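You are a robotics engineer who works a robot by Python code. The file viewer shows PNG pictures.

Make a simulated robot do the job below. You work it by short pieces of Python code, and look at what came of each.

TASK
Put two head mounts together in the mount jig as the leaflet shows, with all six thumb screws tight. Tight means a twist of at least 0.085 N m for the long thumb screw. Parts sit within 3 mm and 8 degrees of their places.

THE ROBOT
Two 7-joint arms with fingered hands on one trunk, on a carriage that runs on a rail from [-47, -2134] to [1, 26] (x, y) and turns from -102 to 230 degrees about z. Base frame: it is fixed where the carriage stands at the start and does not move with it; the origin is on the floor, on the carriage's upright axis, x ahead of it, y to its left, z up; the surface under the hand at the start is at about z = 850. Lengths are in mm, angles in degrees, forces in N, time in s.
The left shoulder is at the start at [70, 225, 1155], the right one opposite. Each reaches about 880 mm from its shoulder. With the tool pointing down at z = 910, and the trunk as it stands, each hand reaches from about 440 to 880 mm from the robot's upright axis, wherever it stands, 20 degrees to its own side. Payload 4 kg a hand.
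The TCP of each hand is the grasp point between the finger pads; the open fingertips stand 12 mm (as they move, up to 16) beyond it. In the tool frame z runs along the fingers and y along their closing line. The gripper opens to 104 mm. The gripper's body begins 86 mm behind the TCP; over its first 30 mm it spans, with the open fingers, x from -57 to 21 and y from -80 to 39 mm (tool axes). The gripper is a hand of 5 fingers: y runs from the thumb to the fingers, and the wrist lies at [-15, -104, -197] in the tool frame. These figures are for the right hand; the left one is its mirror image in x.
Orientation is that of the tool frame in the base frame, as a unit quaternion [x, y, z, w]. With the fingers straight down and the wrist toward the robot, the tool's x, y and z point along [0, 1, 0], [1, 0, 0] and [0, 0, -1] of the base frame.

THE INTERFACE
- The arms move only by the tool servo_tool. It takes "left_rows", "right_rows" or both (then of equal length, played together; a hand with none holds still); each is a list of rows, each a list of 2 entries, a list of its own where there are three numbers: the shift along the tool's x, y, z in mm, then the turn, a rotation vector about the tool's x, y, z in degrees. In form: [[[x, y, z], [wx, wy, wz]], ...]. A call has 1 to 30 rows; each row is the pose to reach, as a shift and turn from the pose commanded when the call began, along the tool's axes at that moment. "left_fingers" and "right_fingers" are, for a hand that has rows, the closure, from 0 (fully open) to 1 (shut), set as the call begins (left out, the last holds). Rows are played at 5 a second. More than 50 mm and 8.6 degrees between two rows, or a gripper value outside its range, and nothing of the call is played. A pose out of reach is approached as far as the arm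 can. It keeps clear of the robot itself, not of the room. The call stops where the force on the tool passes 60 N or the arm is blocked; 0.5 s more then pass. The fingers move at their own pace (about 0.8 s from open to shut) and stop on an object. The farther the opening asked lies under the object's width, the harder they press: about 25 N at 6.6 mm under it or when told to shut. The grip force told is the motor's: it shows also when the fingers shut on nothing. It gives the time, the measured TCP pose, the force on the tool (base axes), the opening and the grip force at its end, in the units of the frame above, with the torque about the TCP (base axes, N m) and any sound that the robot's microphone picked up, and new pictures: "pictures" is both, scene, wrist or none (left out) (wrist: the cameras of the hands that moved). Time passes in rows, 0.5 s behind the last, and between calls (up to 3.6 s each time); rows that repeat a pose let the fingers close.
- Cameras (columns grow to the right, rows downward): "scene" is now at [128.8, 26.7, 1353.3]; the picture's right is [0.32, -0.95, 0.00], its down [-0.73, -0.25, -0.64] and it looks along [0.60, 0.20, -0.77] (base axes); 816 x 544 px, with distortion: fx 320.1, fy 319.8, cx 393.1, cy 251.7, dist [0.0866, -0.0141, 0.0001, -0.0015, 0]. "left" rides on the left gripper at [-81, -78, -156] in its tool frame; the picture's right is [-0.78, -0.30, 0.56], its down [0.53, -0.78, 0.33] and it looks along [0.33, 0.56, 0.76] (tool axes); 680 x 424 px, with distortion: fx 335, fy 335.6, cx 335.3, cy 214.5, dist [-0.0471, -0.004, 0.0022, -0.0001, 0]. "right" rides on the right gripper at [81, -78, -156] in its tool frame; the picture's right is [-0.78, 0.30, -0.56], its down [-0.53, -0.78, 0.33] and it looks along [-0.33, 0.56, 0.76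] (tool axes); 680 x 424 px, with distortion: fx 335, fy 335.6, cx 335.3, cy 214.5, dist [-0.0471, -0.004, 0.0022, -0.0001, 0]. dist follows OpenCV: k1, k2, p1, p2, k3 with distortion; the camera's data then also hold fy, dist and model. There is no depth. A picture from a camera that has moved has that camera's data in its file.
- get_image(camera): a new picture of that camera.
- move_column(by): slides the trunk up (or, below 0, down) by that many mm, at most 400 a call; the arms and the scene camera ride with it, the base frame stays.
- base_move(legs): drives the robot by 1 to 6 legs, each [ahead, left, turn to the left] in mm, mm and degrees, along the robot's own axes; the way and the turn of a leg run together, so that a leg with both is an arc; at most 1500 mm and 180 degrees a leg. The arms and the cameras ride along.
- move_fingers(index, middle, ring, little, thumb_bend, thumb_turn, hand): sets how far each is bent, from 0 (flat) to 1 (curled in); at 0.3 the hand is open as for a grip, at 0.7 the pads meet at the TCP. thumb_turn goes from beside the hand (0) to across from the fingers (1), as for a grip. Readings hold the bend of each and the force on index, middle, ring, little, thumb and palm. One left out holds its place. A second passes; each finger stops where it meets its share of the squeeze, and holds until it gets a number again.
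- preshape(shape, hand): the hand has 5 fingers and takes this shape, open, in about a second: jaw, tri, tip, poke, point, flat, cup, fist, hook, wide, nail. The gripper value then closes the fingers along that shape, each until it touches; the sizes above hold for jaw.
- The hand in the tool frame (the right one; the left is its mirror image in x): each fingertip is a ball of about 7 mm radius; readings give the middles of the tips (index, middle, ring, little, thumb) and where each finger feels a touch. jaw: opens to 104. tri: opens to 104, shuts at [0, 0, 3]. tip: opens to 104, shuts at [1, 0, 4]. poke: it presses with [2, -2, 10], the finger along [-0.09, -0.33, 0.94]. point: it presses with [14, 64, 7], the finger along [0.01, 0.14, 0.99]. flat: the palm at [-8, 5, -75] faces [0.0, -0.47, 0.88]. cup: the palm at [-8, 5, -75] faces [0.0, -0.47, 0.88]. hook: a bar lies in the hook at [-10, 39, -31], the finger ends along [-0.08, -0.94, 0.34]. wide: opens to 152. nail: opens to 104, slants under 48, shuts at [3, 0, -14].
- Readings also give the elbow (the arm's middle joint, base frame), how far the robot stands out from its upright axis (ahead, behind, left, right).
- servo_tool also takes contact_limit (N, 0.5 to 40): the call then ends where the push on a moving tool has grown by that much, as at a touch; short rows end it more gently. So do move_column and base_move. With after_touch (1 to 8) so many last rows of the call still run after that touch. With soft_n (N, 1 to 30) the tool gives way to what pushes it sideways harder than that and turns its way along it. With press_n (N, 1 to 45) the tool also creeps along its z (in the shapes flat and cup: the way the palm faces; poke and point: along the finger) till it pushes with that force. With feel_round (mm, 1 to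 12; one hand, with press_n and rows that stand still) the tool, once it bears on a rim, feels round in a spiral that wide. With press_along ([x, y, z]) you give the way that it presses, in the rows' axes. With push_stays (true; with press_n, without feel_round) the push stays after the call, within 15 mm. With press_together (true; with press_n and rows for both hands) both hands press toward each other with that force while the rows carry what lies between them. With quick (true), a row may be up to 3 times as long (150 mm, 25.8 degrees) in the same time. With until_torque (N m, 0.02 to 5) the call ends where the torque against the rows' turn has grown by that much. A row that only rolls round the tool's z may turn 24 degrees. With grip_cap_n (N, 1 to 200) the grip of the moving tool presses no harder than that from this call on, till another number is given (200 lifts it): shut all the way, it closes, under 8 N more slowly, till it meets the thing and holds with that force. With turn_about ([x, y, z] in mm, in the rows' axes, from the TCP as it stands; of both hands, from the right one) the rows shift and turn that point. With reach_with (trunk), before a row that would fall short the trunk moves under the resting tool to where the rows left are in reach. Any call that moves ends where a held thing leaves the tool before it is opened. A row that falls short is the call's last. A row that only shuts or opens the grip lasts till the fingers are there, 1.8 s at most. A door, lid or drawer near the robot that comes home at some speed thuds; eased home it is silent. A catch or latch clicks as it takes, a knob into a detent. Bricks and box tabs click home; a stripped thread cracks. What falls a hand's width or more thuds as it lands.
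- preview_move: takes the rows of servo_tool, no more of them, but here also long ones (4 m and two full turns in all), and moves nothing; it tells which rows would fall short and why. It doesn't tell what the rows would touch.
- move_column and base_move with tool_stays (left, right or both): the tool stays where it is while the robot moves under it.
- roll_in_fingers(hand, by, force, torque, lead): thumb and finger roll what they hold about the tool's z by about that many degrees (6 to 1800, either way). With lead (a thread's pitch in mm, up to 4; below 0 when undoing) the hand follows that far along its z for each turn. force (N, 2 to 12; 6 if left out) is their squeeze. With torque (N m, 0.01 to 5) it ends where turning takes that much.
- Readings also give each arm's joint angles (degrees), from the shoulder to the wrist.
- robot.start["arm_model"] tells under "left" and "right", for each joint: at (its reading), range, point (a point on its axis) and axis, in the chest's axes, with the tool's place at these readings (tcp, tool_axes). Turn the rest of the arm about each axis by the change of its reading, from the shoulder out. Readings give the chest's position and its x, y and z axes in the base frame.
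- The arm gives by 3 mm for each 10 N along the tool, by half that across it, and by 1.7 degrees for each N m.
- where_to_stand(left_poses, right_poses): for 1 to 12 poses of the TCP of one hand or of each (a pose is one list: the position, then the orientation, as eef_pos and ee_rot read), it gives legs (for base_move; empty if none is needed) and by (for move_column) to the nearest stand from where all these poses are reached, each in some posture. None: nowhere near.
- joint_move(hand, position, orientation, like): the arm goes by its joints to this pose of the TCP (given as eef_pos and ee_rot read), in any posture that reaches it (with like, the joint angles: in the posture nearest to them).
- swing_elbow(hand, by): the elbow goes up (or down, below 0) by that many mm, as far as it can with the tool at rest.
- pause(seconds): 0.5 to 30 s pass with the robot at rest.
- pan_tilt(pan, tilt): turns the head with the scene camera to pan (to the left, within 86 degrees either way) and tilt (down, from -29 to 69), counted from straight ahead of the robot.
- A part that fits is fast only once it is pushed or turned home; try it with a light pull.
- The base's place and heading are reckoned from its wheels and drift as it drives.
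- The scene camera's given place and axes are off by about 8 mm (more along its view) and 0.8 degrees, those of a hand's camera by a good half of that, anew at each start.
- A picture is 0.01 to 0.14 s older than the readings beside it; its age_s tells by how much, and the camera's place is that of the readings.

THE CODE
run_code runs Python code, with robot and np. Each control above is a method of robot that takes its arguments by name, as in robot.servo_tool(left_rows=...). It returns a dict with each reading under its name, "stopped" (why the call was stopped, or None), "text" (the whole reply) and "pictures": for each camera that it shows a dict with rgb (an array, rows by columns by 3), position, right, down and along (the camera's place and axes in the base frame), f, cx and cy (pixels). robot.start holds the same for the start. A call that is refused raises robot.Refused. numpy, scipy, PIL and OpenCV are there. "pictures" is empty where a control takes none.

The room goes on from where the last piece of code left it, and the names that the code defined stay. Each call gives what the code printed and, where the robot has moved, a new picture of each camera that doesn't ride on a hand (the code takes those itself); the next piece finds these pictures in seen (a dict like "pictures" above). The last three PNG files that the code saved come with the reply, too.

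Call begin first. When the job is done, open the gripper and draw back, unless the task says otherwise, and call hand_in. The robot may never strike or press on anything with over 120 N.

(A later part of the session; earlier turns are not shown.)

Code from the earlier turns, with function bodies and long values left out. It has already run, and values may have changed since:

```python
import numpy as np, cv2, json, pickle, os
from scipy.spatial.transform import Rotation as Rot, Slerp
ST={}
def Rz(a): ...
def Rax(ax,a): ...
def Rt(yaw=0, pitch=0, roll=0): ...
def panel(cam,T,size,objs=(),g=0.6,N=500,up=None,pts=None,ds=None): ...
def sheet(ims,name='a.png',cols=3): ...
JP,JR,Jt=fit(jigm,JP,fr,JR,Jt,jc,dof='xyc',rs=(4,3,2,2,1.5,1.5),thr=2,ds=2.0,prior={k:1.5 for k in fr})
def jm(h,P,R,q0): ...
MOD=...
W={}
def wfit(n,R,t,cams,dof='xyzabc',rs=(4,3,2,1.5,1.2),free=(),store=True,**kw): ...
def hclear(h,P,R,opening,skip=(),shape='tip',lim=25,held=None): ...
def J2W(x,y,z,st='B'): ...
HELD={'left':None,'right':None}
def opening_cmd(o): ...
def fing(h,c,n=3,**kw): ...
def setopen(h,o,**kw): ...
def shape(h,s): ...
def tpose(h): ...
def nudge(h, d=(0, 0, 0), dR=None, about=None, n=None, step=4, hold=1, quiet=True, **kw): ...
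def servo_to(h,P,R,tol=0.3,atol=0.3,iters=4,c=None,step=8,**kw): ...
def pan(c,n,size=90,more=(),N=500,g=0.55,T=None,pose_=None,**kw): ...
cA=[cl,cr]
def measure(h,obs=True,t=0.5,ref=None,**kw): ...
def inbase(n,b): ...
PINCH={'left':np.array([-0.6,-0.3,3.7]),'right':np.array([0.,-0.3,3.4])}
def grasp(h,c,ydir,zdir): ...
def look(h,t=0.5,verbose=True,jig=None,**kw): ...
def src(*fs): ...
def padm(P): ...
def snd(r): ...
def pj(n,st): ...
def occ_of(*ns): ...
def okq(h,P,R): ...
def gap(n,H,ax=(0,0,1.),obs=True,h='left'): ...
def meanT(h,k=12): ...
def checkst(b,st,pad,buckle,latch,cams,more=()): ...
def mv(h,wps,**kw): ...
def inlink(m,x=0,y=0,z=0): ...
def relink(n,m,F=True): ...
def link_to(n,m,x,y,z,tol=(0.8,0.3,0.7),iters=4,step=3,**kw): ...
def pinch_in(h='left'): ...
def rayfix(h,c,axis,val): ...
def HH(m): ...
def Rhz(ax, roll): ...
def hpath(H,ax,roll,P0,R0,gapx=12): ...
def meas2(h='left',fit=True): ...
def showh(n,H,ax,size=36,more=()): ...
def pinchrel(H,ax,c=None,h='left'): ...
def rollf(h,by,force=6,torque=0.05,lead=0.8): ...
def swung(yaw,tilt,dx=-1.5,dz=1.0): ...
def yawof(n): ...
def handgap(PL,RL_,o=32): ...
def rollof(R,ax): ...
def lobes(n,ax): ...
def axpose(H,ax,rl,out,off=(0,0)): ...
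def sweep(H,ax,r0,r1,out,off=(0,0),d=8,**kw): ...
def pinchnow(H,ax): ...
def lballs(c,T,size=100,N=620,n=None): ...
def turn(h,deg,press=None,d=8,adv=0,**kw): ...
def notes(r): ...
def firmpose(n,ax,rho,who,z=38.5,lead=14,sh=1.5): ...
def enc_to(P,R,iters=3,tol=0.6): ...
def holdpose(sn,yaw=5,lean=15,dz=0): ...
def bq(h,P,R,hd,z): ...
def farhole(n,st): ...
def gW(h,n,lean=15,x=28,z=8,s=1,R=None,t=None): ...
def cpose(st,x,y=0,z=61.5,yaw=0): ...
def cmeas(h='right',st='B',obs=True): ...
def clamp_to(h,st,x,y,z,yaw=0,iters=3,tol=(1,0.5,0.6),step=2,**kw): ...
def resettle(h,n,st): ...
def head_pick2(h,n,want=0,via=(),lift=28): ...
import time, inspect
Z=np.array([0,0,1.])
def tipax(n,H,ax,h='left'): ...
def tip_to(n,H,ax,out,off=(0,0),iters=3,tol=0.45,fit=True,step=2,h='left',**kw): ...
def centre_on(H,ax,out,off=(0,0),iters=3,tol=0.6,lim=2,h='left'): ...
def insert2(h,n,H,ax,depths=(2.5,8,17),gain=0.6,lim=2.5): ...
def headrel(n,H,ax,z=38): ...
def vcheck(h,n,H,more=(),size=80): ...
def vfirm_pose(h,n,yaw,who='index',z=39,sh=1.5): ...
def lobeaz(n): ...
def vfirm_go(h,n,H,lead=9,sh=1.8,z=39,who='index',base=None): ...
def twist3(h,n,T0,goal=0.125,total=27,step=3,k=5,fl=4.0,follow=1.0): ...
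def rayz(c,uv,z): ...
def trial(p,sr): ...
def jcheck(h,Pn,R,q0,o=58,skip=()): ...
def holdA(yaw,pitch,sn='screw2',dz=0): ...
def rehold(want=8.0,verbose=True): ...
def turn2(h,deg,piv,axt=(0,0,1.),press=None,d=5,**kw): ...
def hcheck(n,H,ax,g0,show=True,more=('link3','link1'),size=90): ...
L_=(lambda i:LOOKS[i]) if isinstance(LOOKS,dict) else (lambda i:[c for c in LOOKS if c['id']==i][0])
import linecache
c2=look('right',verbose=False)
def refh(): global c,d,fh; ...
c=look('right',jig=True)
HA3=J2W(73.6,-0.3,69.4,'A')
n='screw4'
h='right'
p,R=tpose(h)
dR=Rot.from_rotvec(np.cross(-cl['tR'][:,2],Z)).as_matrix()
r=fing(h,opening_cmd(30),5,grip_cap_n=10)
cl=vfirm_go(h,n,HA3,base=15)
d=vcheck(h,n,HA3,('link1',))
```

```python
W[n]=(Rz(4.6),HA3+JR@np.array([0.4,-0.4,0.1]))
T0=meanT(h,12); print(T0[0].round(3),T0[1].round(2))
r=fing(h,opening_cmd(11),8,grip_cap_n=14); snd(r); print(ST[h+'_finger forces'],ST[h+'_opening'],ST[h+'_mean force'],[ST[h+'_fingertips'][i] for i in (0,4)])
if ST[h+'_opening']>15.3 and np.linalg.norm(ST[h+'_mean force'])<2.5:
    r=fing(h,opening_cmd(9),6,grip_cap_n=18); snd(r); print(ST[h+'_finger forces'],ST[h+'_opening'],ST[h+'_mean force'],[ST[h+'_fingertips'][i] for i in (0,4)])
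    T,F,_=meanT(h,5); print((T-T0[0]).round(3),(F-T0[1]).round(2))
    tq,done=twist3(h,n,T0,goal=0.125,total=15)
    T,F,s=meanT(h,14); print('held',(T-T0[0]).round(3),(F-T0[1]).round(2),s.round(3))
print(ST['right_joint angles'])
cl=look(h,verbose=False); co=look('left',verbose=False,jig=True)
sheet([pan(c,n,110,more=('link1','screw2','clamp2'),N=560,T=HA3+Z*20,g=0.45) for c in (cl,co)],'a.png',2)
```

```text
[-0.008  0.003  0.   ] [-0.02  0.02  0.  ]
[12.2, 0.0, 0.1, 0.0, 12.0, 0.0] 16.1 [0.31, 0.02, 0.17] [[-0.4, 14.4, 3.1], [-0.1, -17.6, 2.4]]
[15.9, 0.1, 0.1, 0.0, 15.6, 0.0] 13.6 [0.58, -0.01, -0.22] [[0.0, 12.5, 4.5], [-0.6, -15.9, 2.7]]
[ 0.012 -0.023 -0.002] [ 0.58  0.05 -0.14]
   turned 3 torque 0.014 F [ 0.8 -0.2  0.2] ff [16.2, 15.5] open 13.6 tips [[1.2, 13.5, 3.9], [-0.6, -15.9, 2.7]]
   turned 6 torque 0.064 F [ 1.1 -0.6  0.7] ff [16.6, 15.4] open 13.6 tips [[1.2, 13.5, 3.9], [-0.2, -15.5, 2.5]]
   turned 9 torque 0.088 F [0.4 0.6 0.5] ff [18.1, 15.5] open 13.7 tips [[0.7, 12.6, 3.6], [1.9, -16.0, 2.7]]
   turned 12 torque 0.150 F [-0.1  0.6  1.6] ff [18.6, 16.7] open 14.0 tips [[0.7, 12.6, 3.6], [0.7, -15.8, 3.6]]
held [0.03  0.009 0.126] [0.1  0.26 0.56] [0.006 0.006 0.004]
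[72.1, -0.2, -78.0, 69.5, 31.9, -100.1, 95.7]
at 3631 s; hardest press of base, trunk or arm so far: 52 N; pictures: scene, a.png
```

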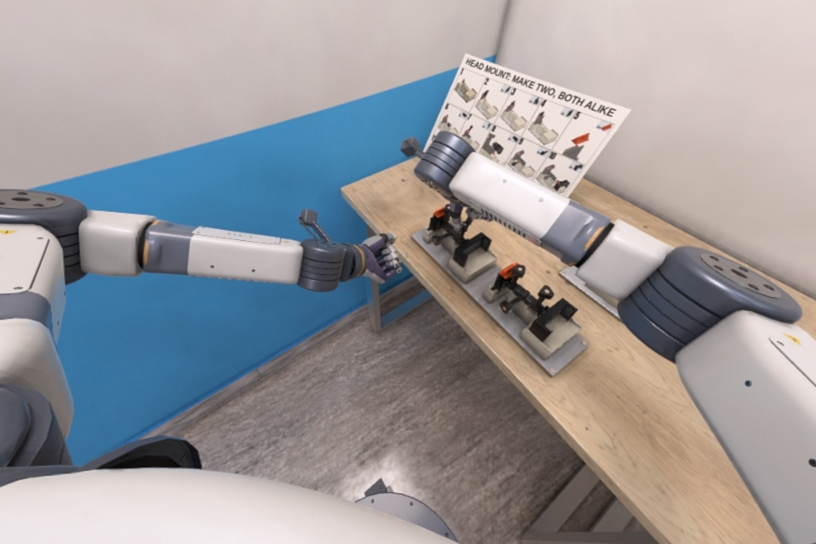

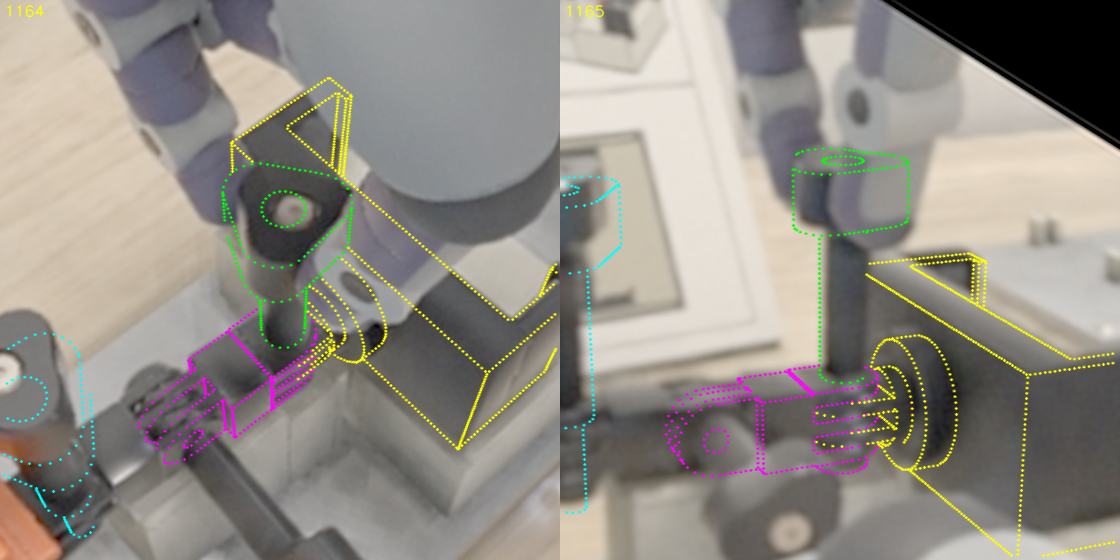

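```python
for i in range(3):
    P,R=tpose(h)
    r=nudge(h,(0,0,0),Rax(Z,3),about=P+R@PINCH[h],n=2,hold=1); snd(r)
    T,F,s=meanT(h,4); print('left over',(T-T0[0]).round(3),(F-T0[1]).round(2))
    if (T-T0[0])[2]<0.03: break
r=fing(h,opening_cmd(13),3,grip_cap_n=6); snd(r)
r=fing(h,opening_cmd(32),5,grip_cap_n=10); snd(r); HELD[h]=None
T1=meanT(h,10); print('free again',(T1[0]-T0[0]).round(3))
r=nudge(h,Z*30,step=6); snd(r)
p,R=tpose(h); mv(h,[(p+[10,20,5],Rt(35))],step=8,astep=5)
gap(n,HA3,h=h); headrel(n,HA3,Z)
sheet([pan(c,n,170,more=('link1','link3','screw2','screw3','clamp2','base1','latch2'),N=700,T=HA3+JR@[-15,0,5],g=0.45) for c in (measure.c,measure.co)],'a.png',2)
```

```text
left over [0.032 0.002 0.078] [ 0.05  0.88 -0.6 ]
left over [0.01  0.002 0.07 ] [-0.32  0.32 -0.03]
left over [ 0.025  0.009 -0.012] [-1.55  4.38  1.05]
free again [ 0.012 -0.001 -0.007]
  path: near [] margin 20 q [75, 7, -77, 76, 39, -82, 67] 
screw4 score 0.31 shoulder [493.37 396.57 919.86] axis [ 0.003 -0.024  1.   ] lobe az 1.1
   gap (jig axes) [ 0.19 -0.22 -0.08]
   head (side,up,out) [ 1.08 -0.09 37.91] gap -0.08
at 3651 s; hardest press of base, trunk or arm so far: 52 N; pictures: scene, a.png
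```

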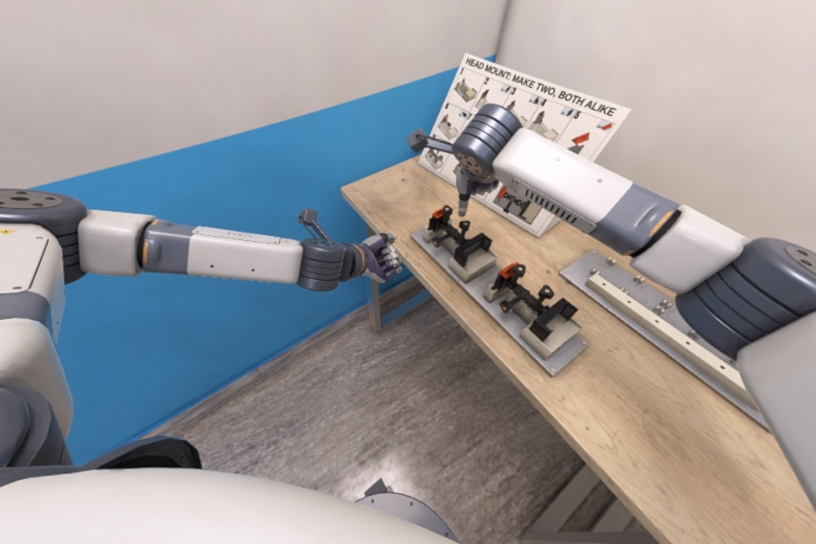

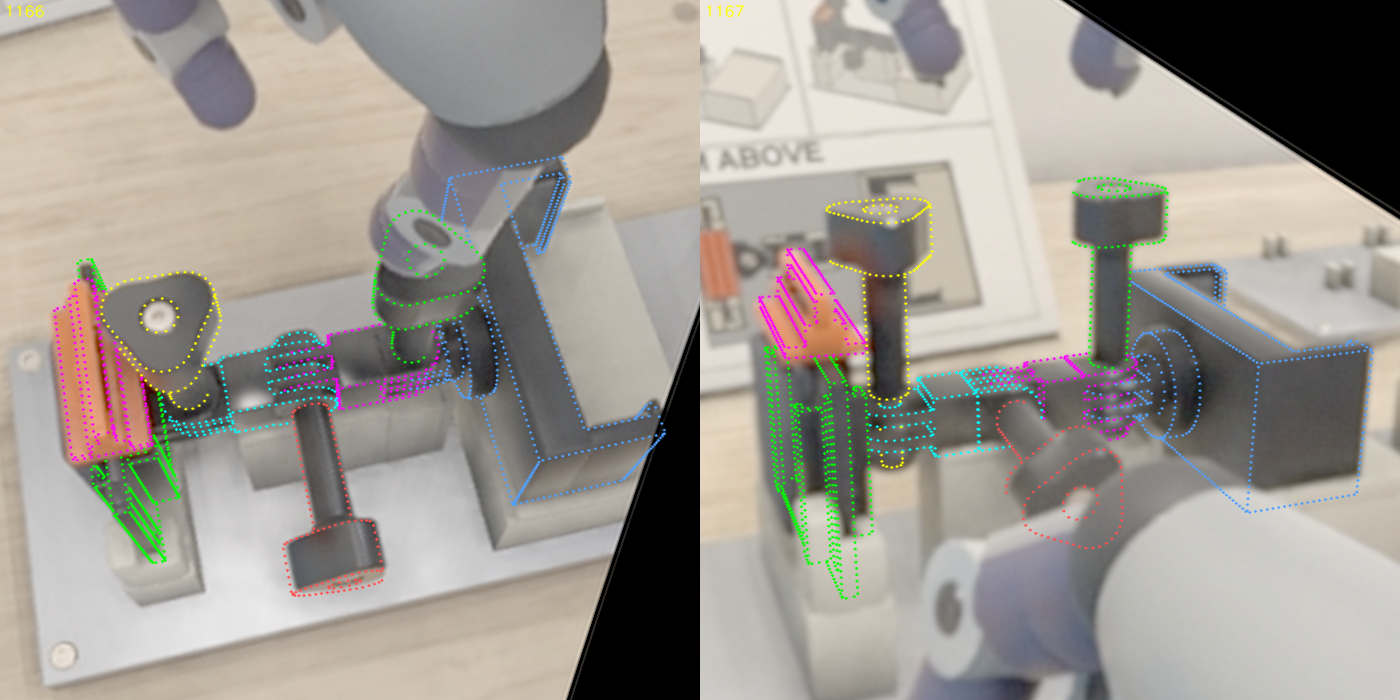

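```python
for b,ln,st in (('base1','latch2','A'),('base2','latch1','B')):
    pj(b,st); pj(ln,st)
    Rl,tl=W[ln]
    for hh in ('right','left'):
        GP,GR=grasp(hh,tl+Rl@[-1.2,0,13.8+9.5+3],Rl[:,1],[0,0,-1])
        print(hh,GP.round(1),okq(hh,GP,GR),hclear(hh,GP-[0,0,3],GR,8,skip=(ln,))[:3])
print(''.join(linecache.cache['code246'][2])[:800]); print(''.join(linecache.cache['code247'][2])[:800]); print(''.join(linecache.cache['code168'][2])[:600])
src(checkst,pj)
```

```text
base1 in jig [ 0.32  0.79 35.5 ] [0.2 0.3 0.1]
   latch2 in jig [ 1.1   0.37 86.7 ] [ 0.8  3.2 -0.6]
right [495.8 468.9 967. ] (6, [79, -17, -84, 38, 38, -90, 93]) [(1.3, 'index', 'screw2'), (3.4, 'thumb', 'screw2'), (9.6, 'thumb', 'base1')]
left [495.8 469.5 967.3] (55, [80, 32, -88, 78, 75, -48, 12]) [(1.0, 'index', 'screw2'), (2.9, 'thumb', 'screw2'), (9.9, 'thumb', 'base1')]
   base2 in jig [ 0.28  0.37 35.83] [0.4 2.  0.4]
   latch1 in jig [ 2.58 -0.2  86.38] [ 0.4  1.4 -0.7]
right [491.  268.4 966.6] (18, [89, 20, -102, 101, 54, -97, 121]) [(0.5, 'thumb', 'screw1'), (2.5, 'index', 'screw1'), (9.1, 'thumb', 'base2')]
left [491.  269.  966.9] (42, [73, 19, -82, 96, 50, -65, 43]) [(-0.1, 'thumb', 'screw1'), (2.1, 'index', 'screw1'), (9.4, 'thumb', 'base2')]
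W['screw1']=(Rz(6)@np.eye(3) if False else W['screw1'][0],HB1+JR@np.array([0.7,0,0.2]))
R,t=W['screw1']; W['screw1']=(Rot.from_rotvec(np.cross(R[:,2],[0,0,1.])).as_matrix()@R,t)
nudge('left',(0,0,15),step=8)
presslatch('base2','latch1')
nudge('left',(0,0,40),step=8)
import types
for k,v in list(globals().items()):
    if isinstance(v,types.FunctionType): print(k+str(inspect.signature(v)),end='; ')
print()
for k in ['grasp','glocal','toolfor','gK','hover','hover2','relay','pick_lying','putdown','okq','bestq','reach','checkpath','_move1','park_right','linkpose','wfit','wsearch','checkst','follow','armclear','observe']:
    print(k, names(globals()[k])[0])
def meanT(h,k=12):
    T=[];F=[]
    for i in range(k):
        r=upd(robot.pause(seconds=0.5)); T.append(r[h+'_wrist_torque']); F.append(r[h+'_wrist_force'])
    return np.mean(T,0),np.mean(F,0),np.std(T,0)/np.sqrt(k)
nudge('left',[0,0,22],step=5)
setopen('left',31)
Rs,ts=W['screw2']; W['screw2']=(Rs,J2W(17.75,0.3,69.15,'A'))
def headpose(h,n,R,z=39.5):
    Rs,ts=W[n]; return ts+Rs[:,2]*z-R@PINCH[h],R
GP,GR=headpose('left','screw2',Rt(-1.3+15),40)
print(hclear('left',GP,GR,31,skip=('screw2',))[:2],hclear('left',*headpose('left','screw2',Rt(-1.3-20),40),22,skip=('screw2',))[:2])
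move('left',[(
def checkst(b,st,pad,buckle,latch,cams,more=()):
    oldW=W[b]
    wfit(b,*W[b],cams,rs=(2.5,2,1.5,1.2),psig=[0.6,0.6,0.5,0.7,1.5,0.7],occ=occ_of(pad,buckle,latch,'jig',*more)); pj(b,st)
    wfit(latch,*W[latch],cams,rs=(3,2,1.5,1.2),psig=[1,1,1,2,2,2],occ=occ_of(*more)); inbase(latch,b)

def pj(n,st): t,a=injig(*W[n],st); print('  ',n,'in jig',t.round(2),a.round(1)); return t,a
at 3651 s; hardest press of base, trunk or arm so far: 52 N; pictures: none, as the robot has not moved
```

```python
VA=[measure.c,measure.co]; VB=[]
setopen('right',60)
def viewat(h,P,R,V,step=18):
    mv(h,[(np.array(P,float),R)],step=step,astep=7); c=look(h,verbose=False,jig=True); V.append(c); print(c['id'],c['position'].round(),c['nloc']); return c
viewat('right',J2W(10,45,150,'A'),Rt(65),VA)
viewat('right',J2W(70,55,150,'A'),Rt(30),VA)
viewat('right',J2W(10,45,150,'B'),Rt(65),VB)
viewat('right',J2W(80,55,150,'B'),Rt(30),VB)
viewat('right',J2W(60,-10,150,'B'),Rt(120),VB)
sheet([panel(c,J2W(50,0,65,'A'),190,g=0.45,N=560) for c in VA[2:4]]+[panel(c,J2W(50,0,65,'B'),190,g=0.45,N=560) for c in VB[:2]],'a.png',2)
```

```text
path: near [] margin 28 q [77, 5, -73, 58, 57, -61, 23] 
1168 [ 440.  422. 1156.] 1098
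  path: near [] margin 30 q [78, 11, -79, 73, 42, -80, 68] 
1169 [ 440.  428. 1156.] 906
  path: near [] margin 34 q [73, 41, -75, 103, 58, -65, 34] 
1170 [ 436.  221. 1155.] 703
  path: near [] margin 28 q [73, 46, -78, 116, 44, -84, 74] 
1171 [ 439.  216. 1158.] 768
  path: near [] margin 27 q [68, 45, -68, 101, 96, -68, -35] 
1172 [ 452.  105. 1153.] 162
at 3667 s; hardest press of base, trunk or arm so far: 52 N; pictures: scene, a.png
```

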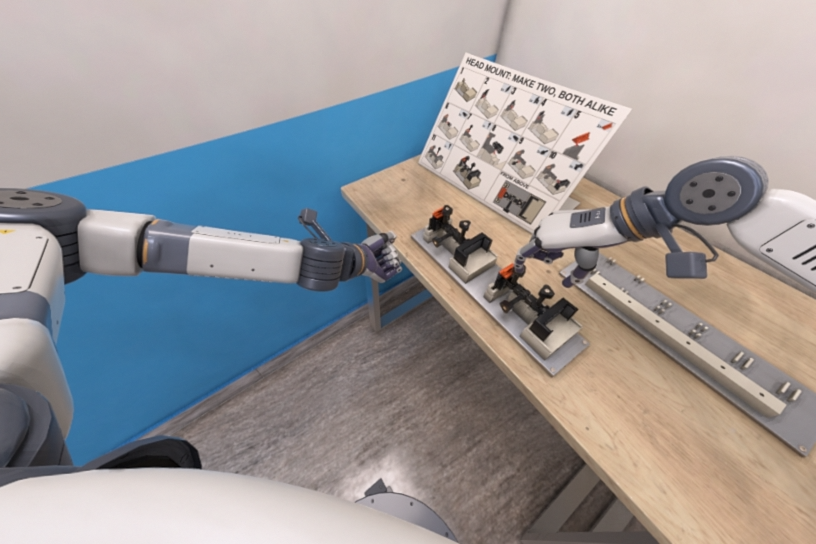

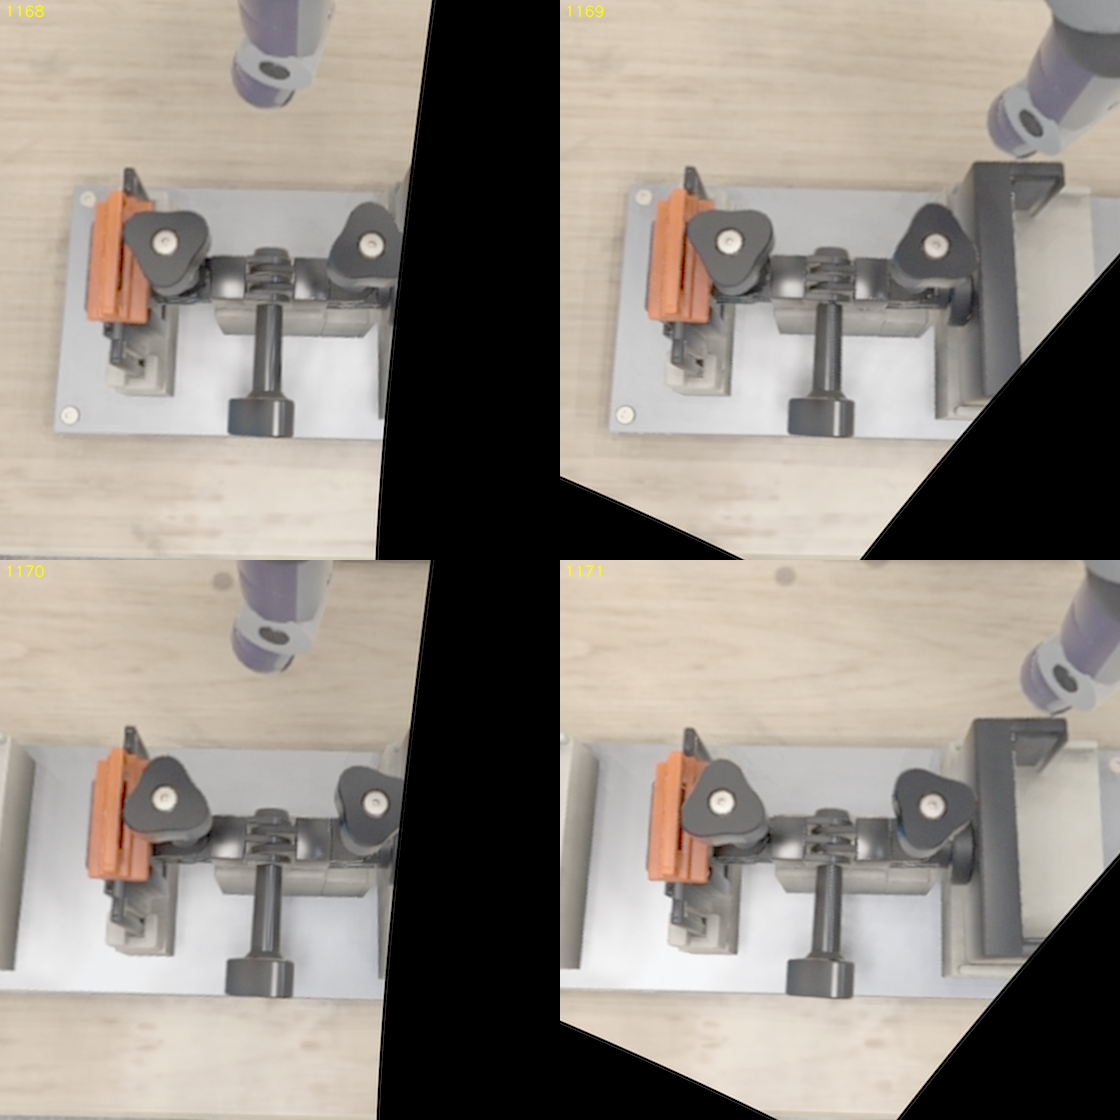

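```python
mv('right',[(np.array([560,60,1050.]),Rt(80)),(np.array([580,-60,1050.]),Rt(50,10))],step=20)
SETS={'A':dict(base='base1',buckle='buckle1',pad='pad1',latch='latch2',l1='link3',l2='link1',clamp='clamp2',s1='screw2',s2='screw3',s3='screw4'),
      'B':dict(base='base2',buckle='buckle2',pad='pad2',latch='latch1',l1='link4',l2='link2',clamp='clamp1',s1='screw1',s2='screw6',s3='screw5')}
def fitall(st,V):
    S=SETS[st]
    for k in ('base','latch','l1','l2','clamp','s1','s2','s3'):
        m=S[k]; others=[v for kk,v in S.items() if v!=m]+['jig']
        try: wfit(m,*W[m],V,rs=(2.5,2,1.5,1.2),psig=[1,1,0.7,1.2,1.5,1.5] if k[0]!='s' else [1,1,0.7,2,2,3],occ=occ_of(*others),verbose=False)
        except Exception as e: print('ERR',m,e)
        pj(m,st)
    inbase(S['latch'],S['base'])
t0=time.time(); fitall('A',VA); fitall('B',VB+[L_(1019),L_(1020)]); print(time.time()-t0)
```

```text
path: near [] margin 14 q [57, 105, -65, 130, 75, -34, 22] 
base1    base1 in jig [ 0.52 -0.15 35.62] [ 0.1 -0.1 -0.2]
latch2    latch2 in jig [ 0.36 -0.18 86.45] [0.4 1.5 0.3]
link3    link3 in jig [18.43  0.44 61.84] [ 1.4 -0.7 -0.7]
link1    link1 in jig [45.75  0.57 61.71] [-89.8   1.2  -1.5]
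clamp2    clamp2 in jig [74.62  0.01 61.26] [-0.7  0.4  0.6]
screw2    screw2 in jig [18.04 -0.18 69.2 ] [  0.1  -0.6 148.3]
screw3    screw3 in jig [46.57 -7.93 62.5 ] [   1.9  130.3 -123.6]
screw4    screw4 in jig [73.77 -0.49 69.24] [ 0.7  1.6 92.1]
   latch2 in base1: [-0.07  0.03 50.82] [0.3 1.6 0.5] pinch None
base2    base2 in jig [ 0.55  0.13 35.82] [-0.6  0.1 -0.1]
latch1    latch1 in jig [ 0.71  0.26 86.57] [0.1 0.3 0.4]
link4    link4 in jig [18.62 -0.02 62.12] [ 0.7 -0.2 -0.4]
link2    link2 in jig [46.46  0.27 61.89] [-89.9   0.5  -0.5]
clamp1    clamp1 in jig [74.87 -0.46 61.79] [-0.2  0.4  1.3]
screw1    screw1 in jig [18.36  0.12 69.68] [ 0.2 -0.6 98.3]
screw6    screw6 in jig [46.32 -8.39 61.94] [  12.9  124.  -122.1]
screw5    screw5 in jig [75.42 -0.84 69.81] [ -0.2   1.6 130.9]
   latch1 in base2: [ 0.04 -0.37 50.75] [0.6 0.2 0.5] pinch None
15.337640762329102
at 3672 s; hardest press of base, trunk or arm so far: 52 N; pictures: scene
```

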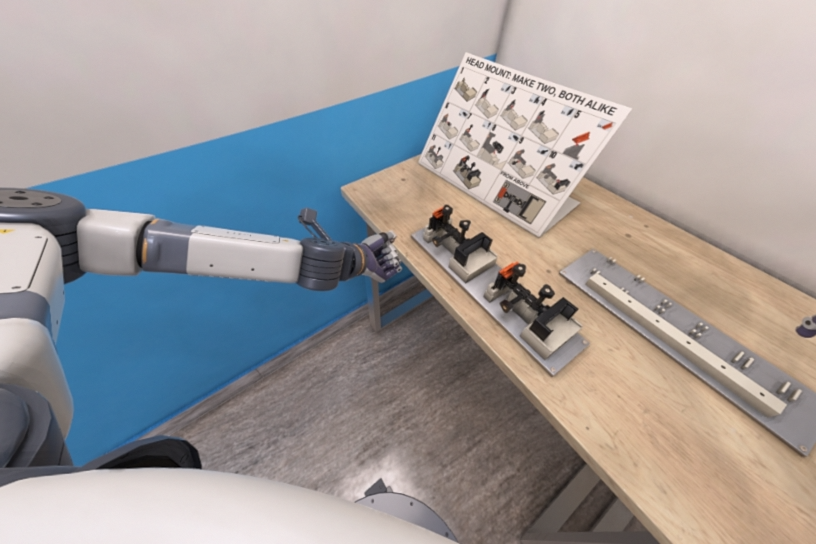

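```python
print(MOD['latch'][1])
for ln in ('latch2','latch1'):
    Rl,tl=W[ln]; GP,GR=grasp('left',tl+Rl@[-1.2,0,13.8+9.5+3],Rl[:,1],[0,0,-1])
    for o_ in (8,12,16): print(ln,o_,hclear('left',GP-[0,0,5],GR,o_,skip=(ln,))[:2])
p,R=tpose('left'); mv('left',[(np.array([385,450,1030.]),R)],step=20)
Pn=np.array([440,480,1050.]); q=okq('left',Pn,Rt(-1.3)); print(q)
qb=jcheck('left',Pn,Rt(-1.3),q[1])
```

```text
{'l': np.float64(18.43269971987288), 'w': np.float64(8.617431246183335), 'z1': 2.5, 'bw': np.float64(4.32673123644513), 'z2': np.float64(7.091845098062195), 'tw': np.float64(1.949271800182858), 'z3': 10.8, 'z4': np.float64(13.802662507802363), 'pi': 15.5}
latch2 8 [(2.0, 'index', 'screw2'), (4.0, 'thumb', 'screw2')]
latch2 12 [(3.2, 'index', 'screw2'), (4.9, 'thumb', 'screw2')]
latch2 16 [(4.5, 'index', 'screw2'), (5.9, 'thumb', 'screw2')]
latch1 8 [(1.0, 'thumb', 'screw1'), (5.3, 'index', 'screw1')]
latch1 12 [(2.1, 'thumb', 'screw1'), (6.1, 'index', 'screw1')]
latch1 16 [(3.2, 'thumb', 'screw1'), (7.0, 'index', 'screw1')]
  path: near [] margin 20 q [82, 60, -102, 124, 25, -42, -131] 
(54, [83, 41, -78, 90, 77, -61, 13])
ik [ 80.  41. -74.  90.  75. -63.  12.] [ 0.   0.  51.8]
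    [ 385.  449. 1032.] z [ 1.   -0.06 -0.01] [(89.5, 'index', 'base1')]
    [ 398.  483. 1034.] z [ 0.98  0.22 -0.02] [(80.9, 'index', 'base1')]
    [ 405.  510. 1033.] z [ 0.88  0.47 -0.09] [(78.7, 'index', 'base1')]
    [ 409.  528. 1030.] z [ 0.72  0.65 -0.24] [(77.0, 'index', 'base1')]
    [ 412.  536. 1026.] z [ 0.53  0.73 -0.43] [(72.5, 'index', 'latch2')]
    [ 415.  533. 1025.] z [ 0.34  0.69 -0.63] [(71.1, 'index', 'latch2')]
    [ 420.  521. 1027.] z [ 0.18  0.54 -0.82] [(71.0, 'index', 'screw2')]
    [ 428.  502. 1035.] z [ 0.06  0.3  -0.95] [(70.7, 'index', 'screw2')]
    [ 440.  480. 1050.] z [ 0. -0. -1.] [(78.3, 'index', 'screw2')]
at 3674 s; hardest press of base, trunk or arm so far: 52 N; pictures: scene
```

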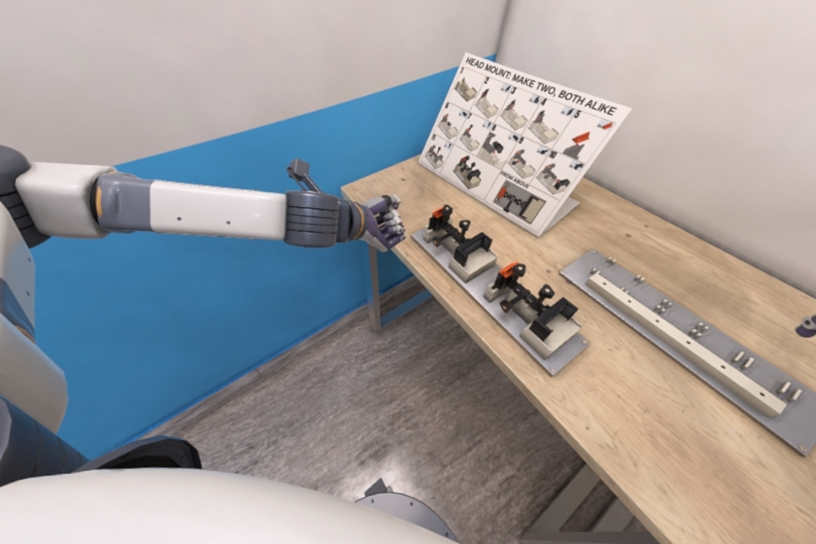

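```python
r=jm('left',Pn,Rt(-1.3),qb); notes(r)
shape('left','tip'); setopen('left',40)
cA=viewat('left',np.array([520,530,1000.]),Rt(-50),VA)
def presslatch2(h,ln,lim=6,o=12):
    Rl,tl=W[ln]; GP,GR=grasp(h,tl+Rl@[-1.2,0,13.8+9.5+3],Rl[:,1],[0,0,-1]); GP,GR=grasp(h,tl+Rl@[-1.0,0,13.8+9.5+3],JR[:,1],[0,0,-1])
    setopen(h,o)
    mv(h,[(GP+[0,0,40],GR),(GP+[0,0,20],GR)],step=12,astep=6)
    c=look(h,verbose=False); c=servo_to(h,GP+[0,0,10],GR,tol=0.8,atol=1,c=c,contact_limit=3,iters=3)
    c=servo_to(h,GP,GR,tol=0.8,atol=1,c=c,contact_limit=3,step=2,iters=2)
    z0=tpose(h)[0][2]
    r=nudge(h,[0,0,-10],step=0.6,contact_limit=lim,quiet=False,hold=2); snd(r); notes(r); print(ST[h+'_touch'],'went',round(z0-tpose(h)[0][2],1))
    c=look(h,verbose=False,jig=True)
    r2=nudge(h,[0,0,12],step=2); snd(r2); r2=nudge(h,[0,0,28],step=7); snd(r2)
    return c
c=presslatch2('left','latch2')
c2=look('left',verbose=False,jig=True)
sheet([pan(cA,'latch2',120,more=('base1','pad1'),N=560,T=J2W(0,0,65,'A'),g=0.45),pan(c,'latch2',90,more=('screw2',),N=560,g=0.45),pan(c2,'latch2',120,more=('base1','screw2'),N=560,T=J2W(5,0,70,'A'),g=0.45)],'a.png',3)
```

```text
jm [ 78.  40. -72.  90.  74. -64.  12.] 0.0 51
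t=3677.0 stop=None | left p=[440.7, 479.6, 1049.0] F=[-0.1, -0.4, 0.0] T=[0.01, 0.01, 0.0] open=0.1 grip=0.0 ff=[0.0, 0.1, 0.0, 0.0, 0.0, 0.0]
   hardest press of base, trunk or arm so far: 52 N
[75.9, 39.9, -68.8, 90.9, 71.6, -65.5, 11.9]
left hand would fall short: row 2 (row 2: the arm is stretched; short by 4.0 mm and 1.0 degrees; no clear posture reaches the last pose from here; it does with the tool turned by [30.0, -3.0, 0.0] degrees about the base axes; with reach_with the robot looks for a place from which the rows are in reach)
left fingertips at the last pose, as now bent (base frame): [[536.0, 510.0, 997.0], [524.0, 538.0, 1049.0], [534.0, 552.0, 1058.0], [542.0, 560.0, 1064.0], [501.0, 552.0, 999.0]]
Traceback (most recent call last):
  File "code430", line 3, in <module>
    cA=viewat('left',np.array([520,530,1000.]),Rt(-50),VA)
  File "code427", line 4, in viewat
    mv(h,[(np.array(P,float),R)],step=step,astep=7); c=look(h,verbose=False,jig=True); V.append(c); print(c['id'],c['position'].round(),c['nloc']); return c
    ~~^^^^^^^^^^^^^^^^^^^^^^^^^^^^^^^^^^^^^^^^^^^^^
  File "code177", line 9, in mv
    try: return move(h,wps,**kw)
                ~~~~^^^^^^^^^^^^
  File "code56", line 4, in move
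    settle(0.5); return _move1(h,wps,**kw)
                        ~~~~~~^^^^^^^^^^^^
RuntimeError: preview: falls short
at 3680 s; hardest press of base, trunk or arm so far: 52 N; pictures: scene
```

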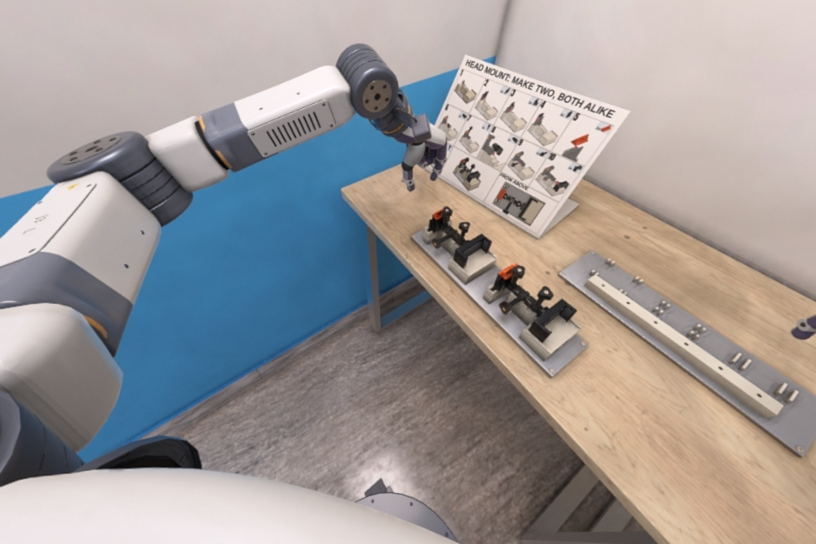

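```python
def presslatch2(h,ln,lim=6,o=12):
    Rl,tl=W[ln]; GP,GR=grasp(h,tl+Rl@[-1.0,0,13.8+9.5+3],JR[:,1],[0,0,-1])
    setopen(h,o)
    mv(h,[(GP+[0,0,45],GR),(GP+[0,0,20],GR)],step=12,astep=6)
    c=look(h,verbose=False); c=servo_to(h,GP+[0,0,10],GR,tol=0.8,atol=1,c=c,contact_limit=3,iters=3)
    c=servo_to(h,GP,GR,tol=0.8,atol=1,c=c,contact_limit=3,step=2,iters=2)
    z0=tpose(h)[0][2]
    r=nudge(h,[0,0,-10],step=0.6,contact_limit=lim,quiet=False,hold=2); snd(r); notes(r); print(ST[h+'_touch'],'went',round(z0-tpose(h)[0][2],1))
    c=look(h,verbose=False,jig=True)
    r2=nudge(h,[0,0,12],step=2); snd(r2); r2=nudge(h,[0,0,28],step=7); snd(r2)
    return c
Rv=Rax(np.array([1.,0,0]),-25)@Rt(-10,10); Pv=np.array([470,535,1005.]); print(Rv[:,2].round(2),okq('left',Pv,Rv))
cA=viewat('left',Pv,Rv,VA)
c=presslatch2('left','latch2')
c2=look('left',verbose=False,jig=True)
sheet([pan(cA,'latch2',120,more=('base1','pad1'),N=560,T=J2W(0,0,65,'A'),g=0.45),pan(c,'latch2',90,more=('screw2',),N=560,g=0.45),pan(c2,'latch2',120,more=('base1','screw2'),N=560,T=J2W(5,0,70,'A'),g=0.45)],'a.png',3)
```

```text
[ 0.17 -0.44 -0.88] (54, [63, 33, -52, 58, 105, -61, -29])
  path: near [] margin 52 q [62, 32, -49, 58, 102, -63, -28] 
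1173 [ 358.  539. 1161.] 576
  path: near [] margin 53 q [72, 30, -71, 78, 68, -59, 9] 
   servo 1174 n 882 err [ 1.8   0.54 -8.54] 0.23
   servo 1175 n 836 err [ 0.35  0.78 -0.9 ] 0.23
   servo 1176 n 831 err [-0.39 -0.15  0.08] 0.5
   servo 1176 n 831 err [-0.39 -0.15 -9.92] 0.5
   servo 1177 n 771 err [ 0.18 -0.03  0.5 ] 0.54
t=3695.8 stop=stopped in row 18 (left hand): the force on the tool changed by as much as was asked | left p=[499.1, 470.7, 963.0] F=[0.4, -0.7, 4.2] T=[-0.02, 0.02, -0.01] open=11.9 grip=0.0 ff=[0.8, 0.0, 0.0, 0.0, 3.1, 0.0]
   hardest press of base, trunk or arm so far: 52 N
   !! ["stopped in row 18 (left hand): the force on the tool changed by as much as was asked; the commanded pose now lies on the row's line, as far along as the tool got"]
[[-1.2, 15.4, 11.6], None, None, None, [-1.8, -19.9, 12.4]] went 3.5
at 3700 s; hardest press of base, trunk or arm so far: 52 N; pictures: scene, a.png
```

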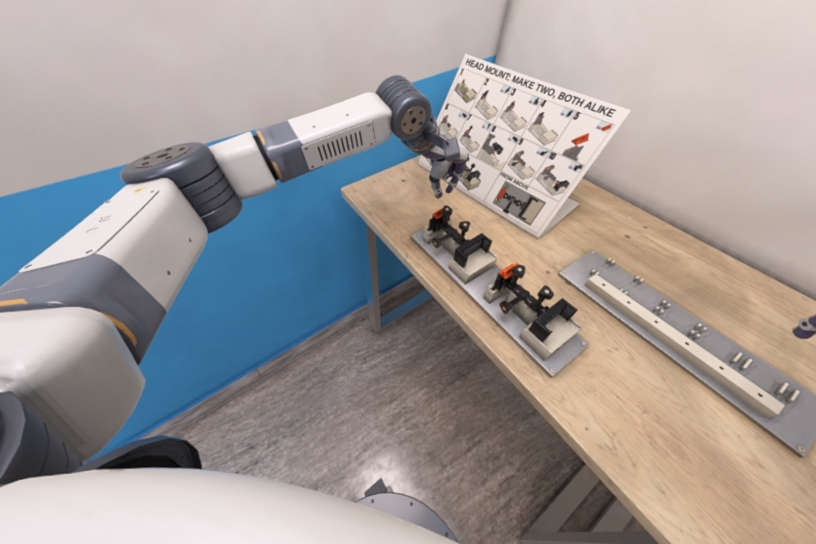

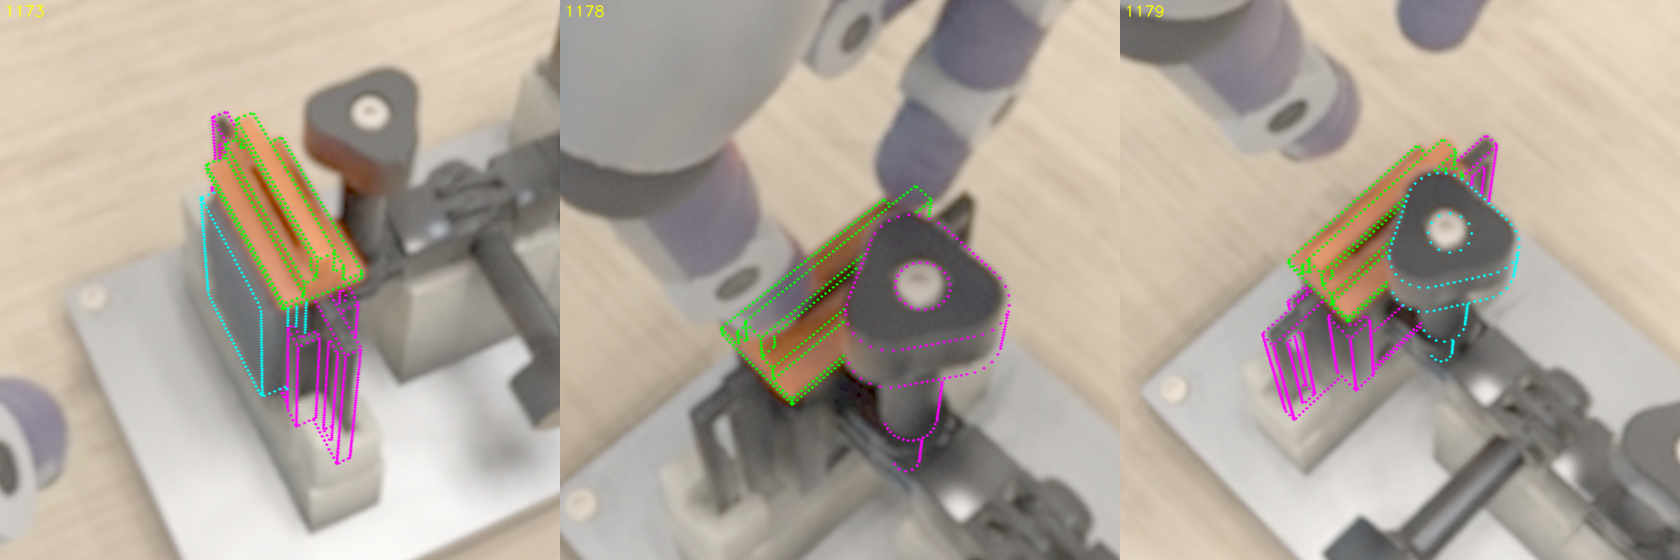

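```python
c=presslatch2('left','latch2',lim=8,o=7)
p,R=tpose('left')
mv('left',[(p+[0,0,20],R),(np.array([470,335,1020.]),Rv)],step=15)
cB=look('left',verbose=False,jig=True); VB.append(cB)
c3=presslatch2('left','latch1',lim=8,o=7)
c4=look('left',verbose=False,jig=True)
sheet([pan(c,'latch2',90,more=('screw2',),N=500,g=0.45),pan(cB,'latch1',120,more=('base2','pad2'),N=500,T=J2W(0,0,65,'B'),g=0.45),pan(c3,'latch1',90,more=('screw1',),N=500,g=0.45),pan(c4,'latch1',120,more=('base2','screw1'),N=500,T=J2W(5,0,70,'B'),g=0.45)],'a.png',2)
```

```text
path: near [] margin 53 q [73, 30, -72, 78, 68, -59, 9] 
   servo 1180 n 902 err [ -0.43   1.56 -10.46] 0.18
   servo 1181 n 835 err [ 0.86 -0.1   0.31] 0.18
   servo 1182 n 860 err [-0.11  0.37 -0.73] 0.7
   servo end 1183 [0.   0.59 0.1 ] 0.19
   servo 1183 n 842 err [ 0.    0.59 -9.9 ] 0.19
   servo 1184 n 787 err [-0.08 -0.62 -0.24] 0.18
t=3713.2 stop=None | left p=[497.0, 471.1, 962.1] F=[0.4, 0.3, 6.0] T=[-0.05, -0.01, -0.02] open=4.9 grip=2.5 ff=[6.2, 0.0, 0.0, 0.0, 5.1, 0.0]
   hardest press of base, trunk or arm so far: 52 N
   mean F [0.78, 0.28, 6.19]
[[-2.4, 4.2, 6.7], None, None, None, [-2.0, -5.0, 7.5]] went 5.1
  path: near [] margin 49 q [59, 34, -60, 95, 80, -49, 13] 
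  path: near [] margin 41 q [73, 18, -79, 96, 51, -68, 42] 
   servo 1187 n 634 err [ -0.01   0.65 -11.03] 0.23
   servo 1188 n 587 err [0.59 0.43 0.32] 0.43
   servo 1188 n 587 err [ 0.59  0.43 -9.68] 0.43
   servo 1189 n 538 err [-0.36 -0.7   1.8 ] 0.52
   servo end 1190 [0.23 0.14 0.62] 0.26
t=3733.2 stop=stopped in row 18 (left hand): the force on the tool changed by as much as was asked | left p=[491.7, 270.7, 963.1] F=[0.1, 0.2, 0.8] T=[0.02, -0.02, -0.04] open=6.8 grip=0.1 ff=[0.1, 0.0, 0.0, 0.1, 0.7, 0.0]
   hardest press of base, trunk or arm so far: 52 N
   !! ["stopped in row 18 (left hand): the force on the tool changed by as much as was asked; the commanded pose now lies on the row's line, as far along as the tool got"]
[None, None, None, None, [-1.6, -15.0, 11.8]] went 2.7
at 3737 s; hardest press of base, trunk or arm so far: 52 N; pictures: scene, a.png
```

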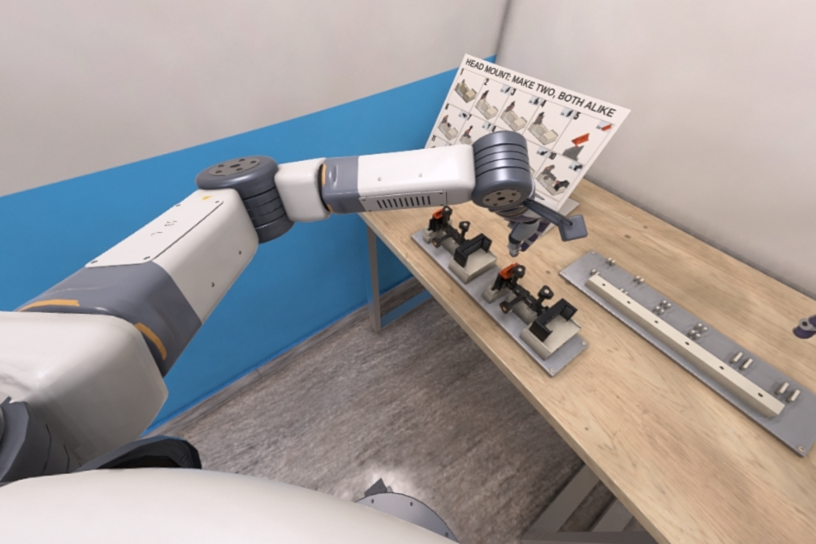

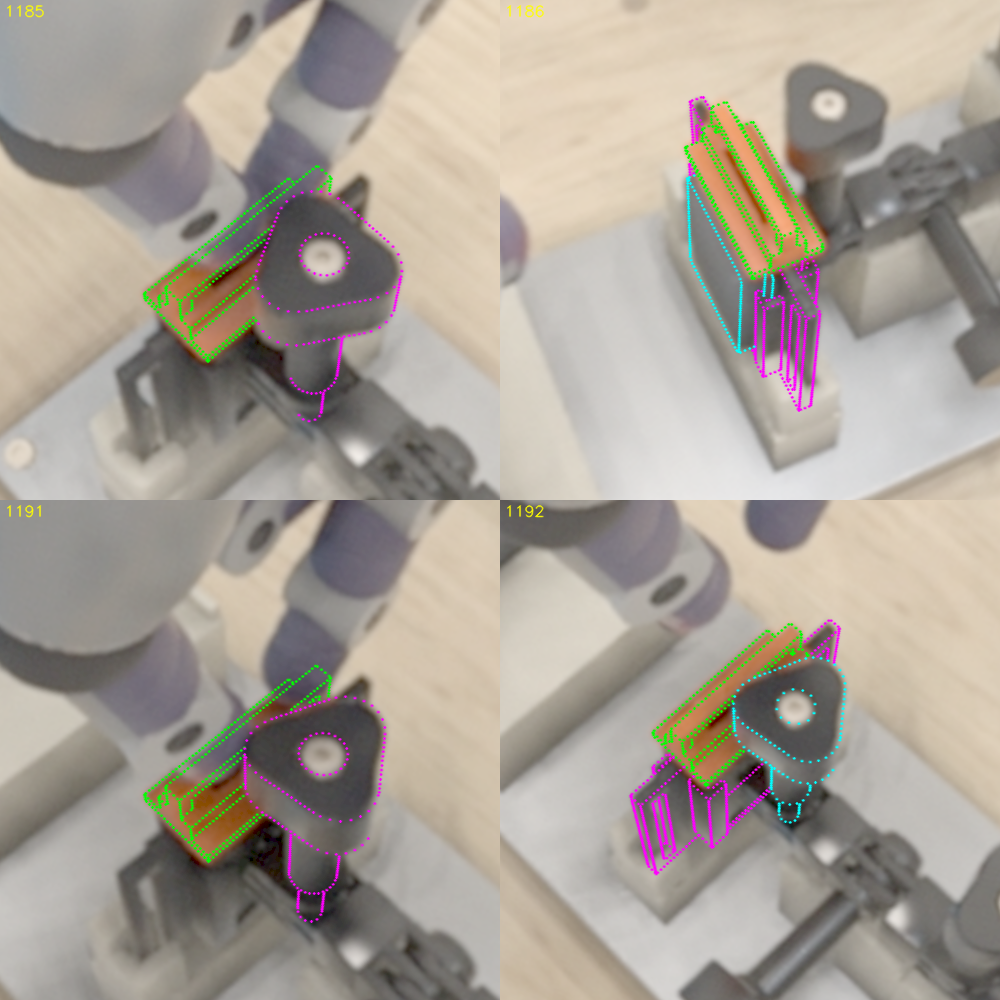

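```python
p,R=tpose('left')
VB2=[c4]; VA2=[]
setopen('left',60)
viewat('left',J2W(10,40,160,'B'),Rt(-25),VB2)
viewat('left',J2W(90,40,160,'B'),Rt(-40),VB2)
viewat('left',J2W(80,30,160,'A'),Rt(-35),VA2)
viewat('left',J2W(0,30,160,'A'),Rt(-10),VA2)
fitall('A',VA2+[cA]); fitall('B',VB2+[cB])
sheet([pan(c_,SETS[st]['base'],200,more=tuple(SETS[st][k] for k in ('latch','l1','l2','clamp','s1','s2','s3')),N=640,T=J2W(55,0,65,st),g=0.45) for c_,st in ((VA2[1],'A'),(VB2[1],'B'))]+[panel(c_,J2W(55,0,65,st),200,N=640,g=0.5) for c_,st in ((VA2[1],'A'),(VB2[1],'B'))],'a.png',2)
```

```text
path: near [] margin 36 q [76, 13, -75, 81, 71, -62, 6] 
1193 [ 432.  218. 1168.] 816
  path: near [] margin 28 q [75, 5, -76, 79, 76, -63, -5] 
1194 [ 419.  165. 1163.] 787
  path: near [] margin 30 q [74, 19, -67, 66, 87, -67, -30] 
1195 [ 416.  366. 1169.] 776
  path: near [] margin 43 q [75, 24, -68, 67, 76, -62, -8] 
1196 [ 440.  405. 1165.] 947
base1    base1 in jig [ 0.39  0.07 35.41] [-0.  -0.1 -0. ]
latch2    latch2 in jig [ 0.42 -0.05 86.95] [0.1 1.4 0.1]
link3    link3 in jig [17.73  0.2  61.84] [ 1.5 -1.  -0.5]
link1    link1 in jig [45.91  0.6  61.59] [-89.9   1.   -1.4]
clamp2    clamp2 in jig [74.45 -0.29 61.49] [-0.3  0.1  1. ]
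screw2    screw2 in jig [17.4  -0.42 70.13] [  0.8  -1.6 150.3]
screw3    screw3 in jig [45.85 -8.04 62.85] [   2.2  129.8 -123.6]
screw4    screw4 in jig [73.73 -0.52 69.44] [ 0.5  1.3 92.3]
   latch2 in base1: [ 0.15 -0.16 51.54] [0.2 1.6 0.1] pinch None
base2    base2 in jig [ 0.57  0.1  35.96] [-0.4  0.   0.1]
latch1    latch1 in jig [ 0.7   0.05 87.44] [0.1 0.7 0.2]
link4    link4 in jig [18.5   0.16 62.31] [ 1.4 -0.5 -1.3]
link2    link2 in jig [46.43  0.08 61.86] [-89.7   0.3  -0.5]
clamp1    clamp1 in jig [74.66 -0.52 62.05] [-0.5 -0.1  1.1]
screw1    screw1 in jig [18.35  0.19 69.79] [-0.1 -0.8 97. ]
screw6    screw6 in jig [46.54 -8.44 61.87] [  11.8  122.8 -123.7]
screw5    screw5 in jig [74.94 -0.76 69.51] [  0.8   1.2 131.3]
   latch1 in base2: [ 0.1  -0.39 51.48] [0.5 0.6 0.1] pinch None
at 3750 s; hardest press of base, trunk or arm so far: 52 N; pictures: scene, a.png
```

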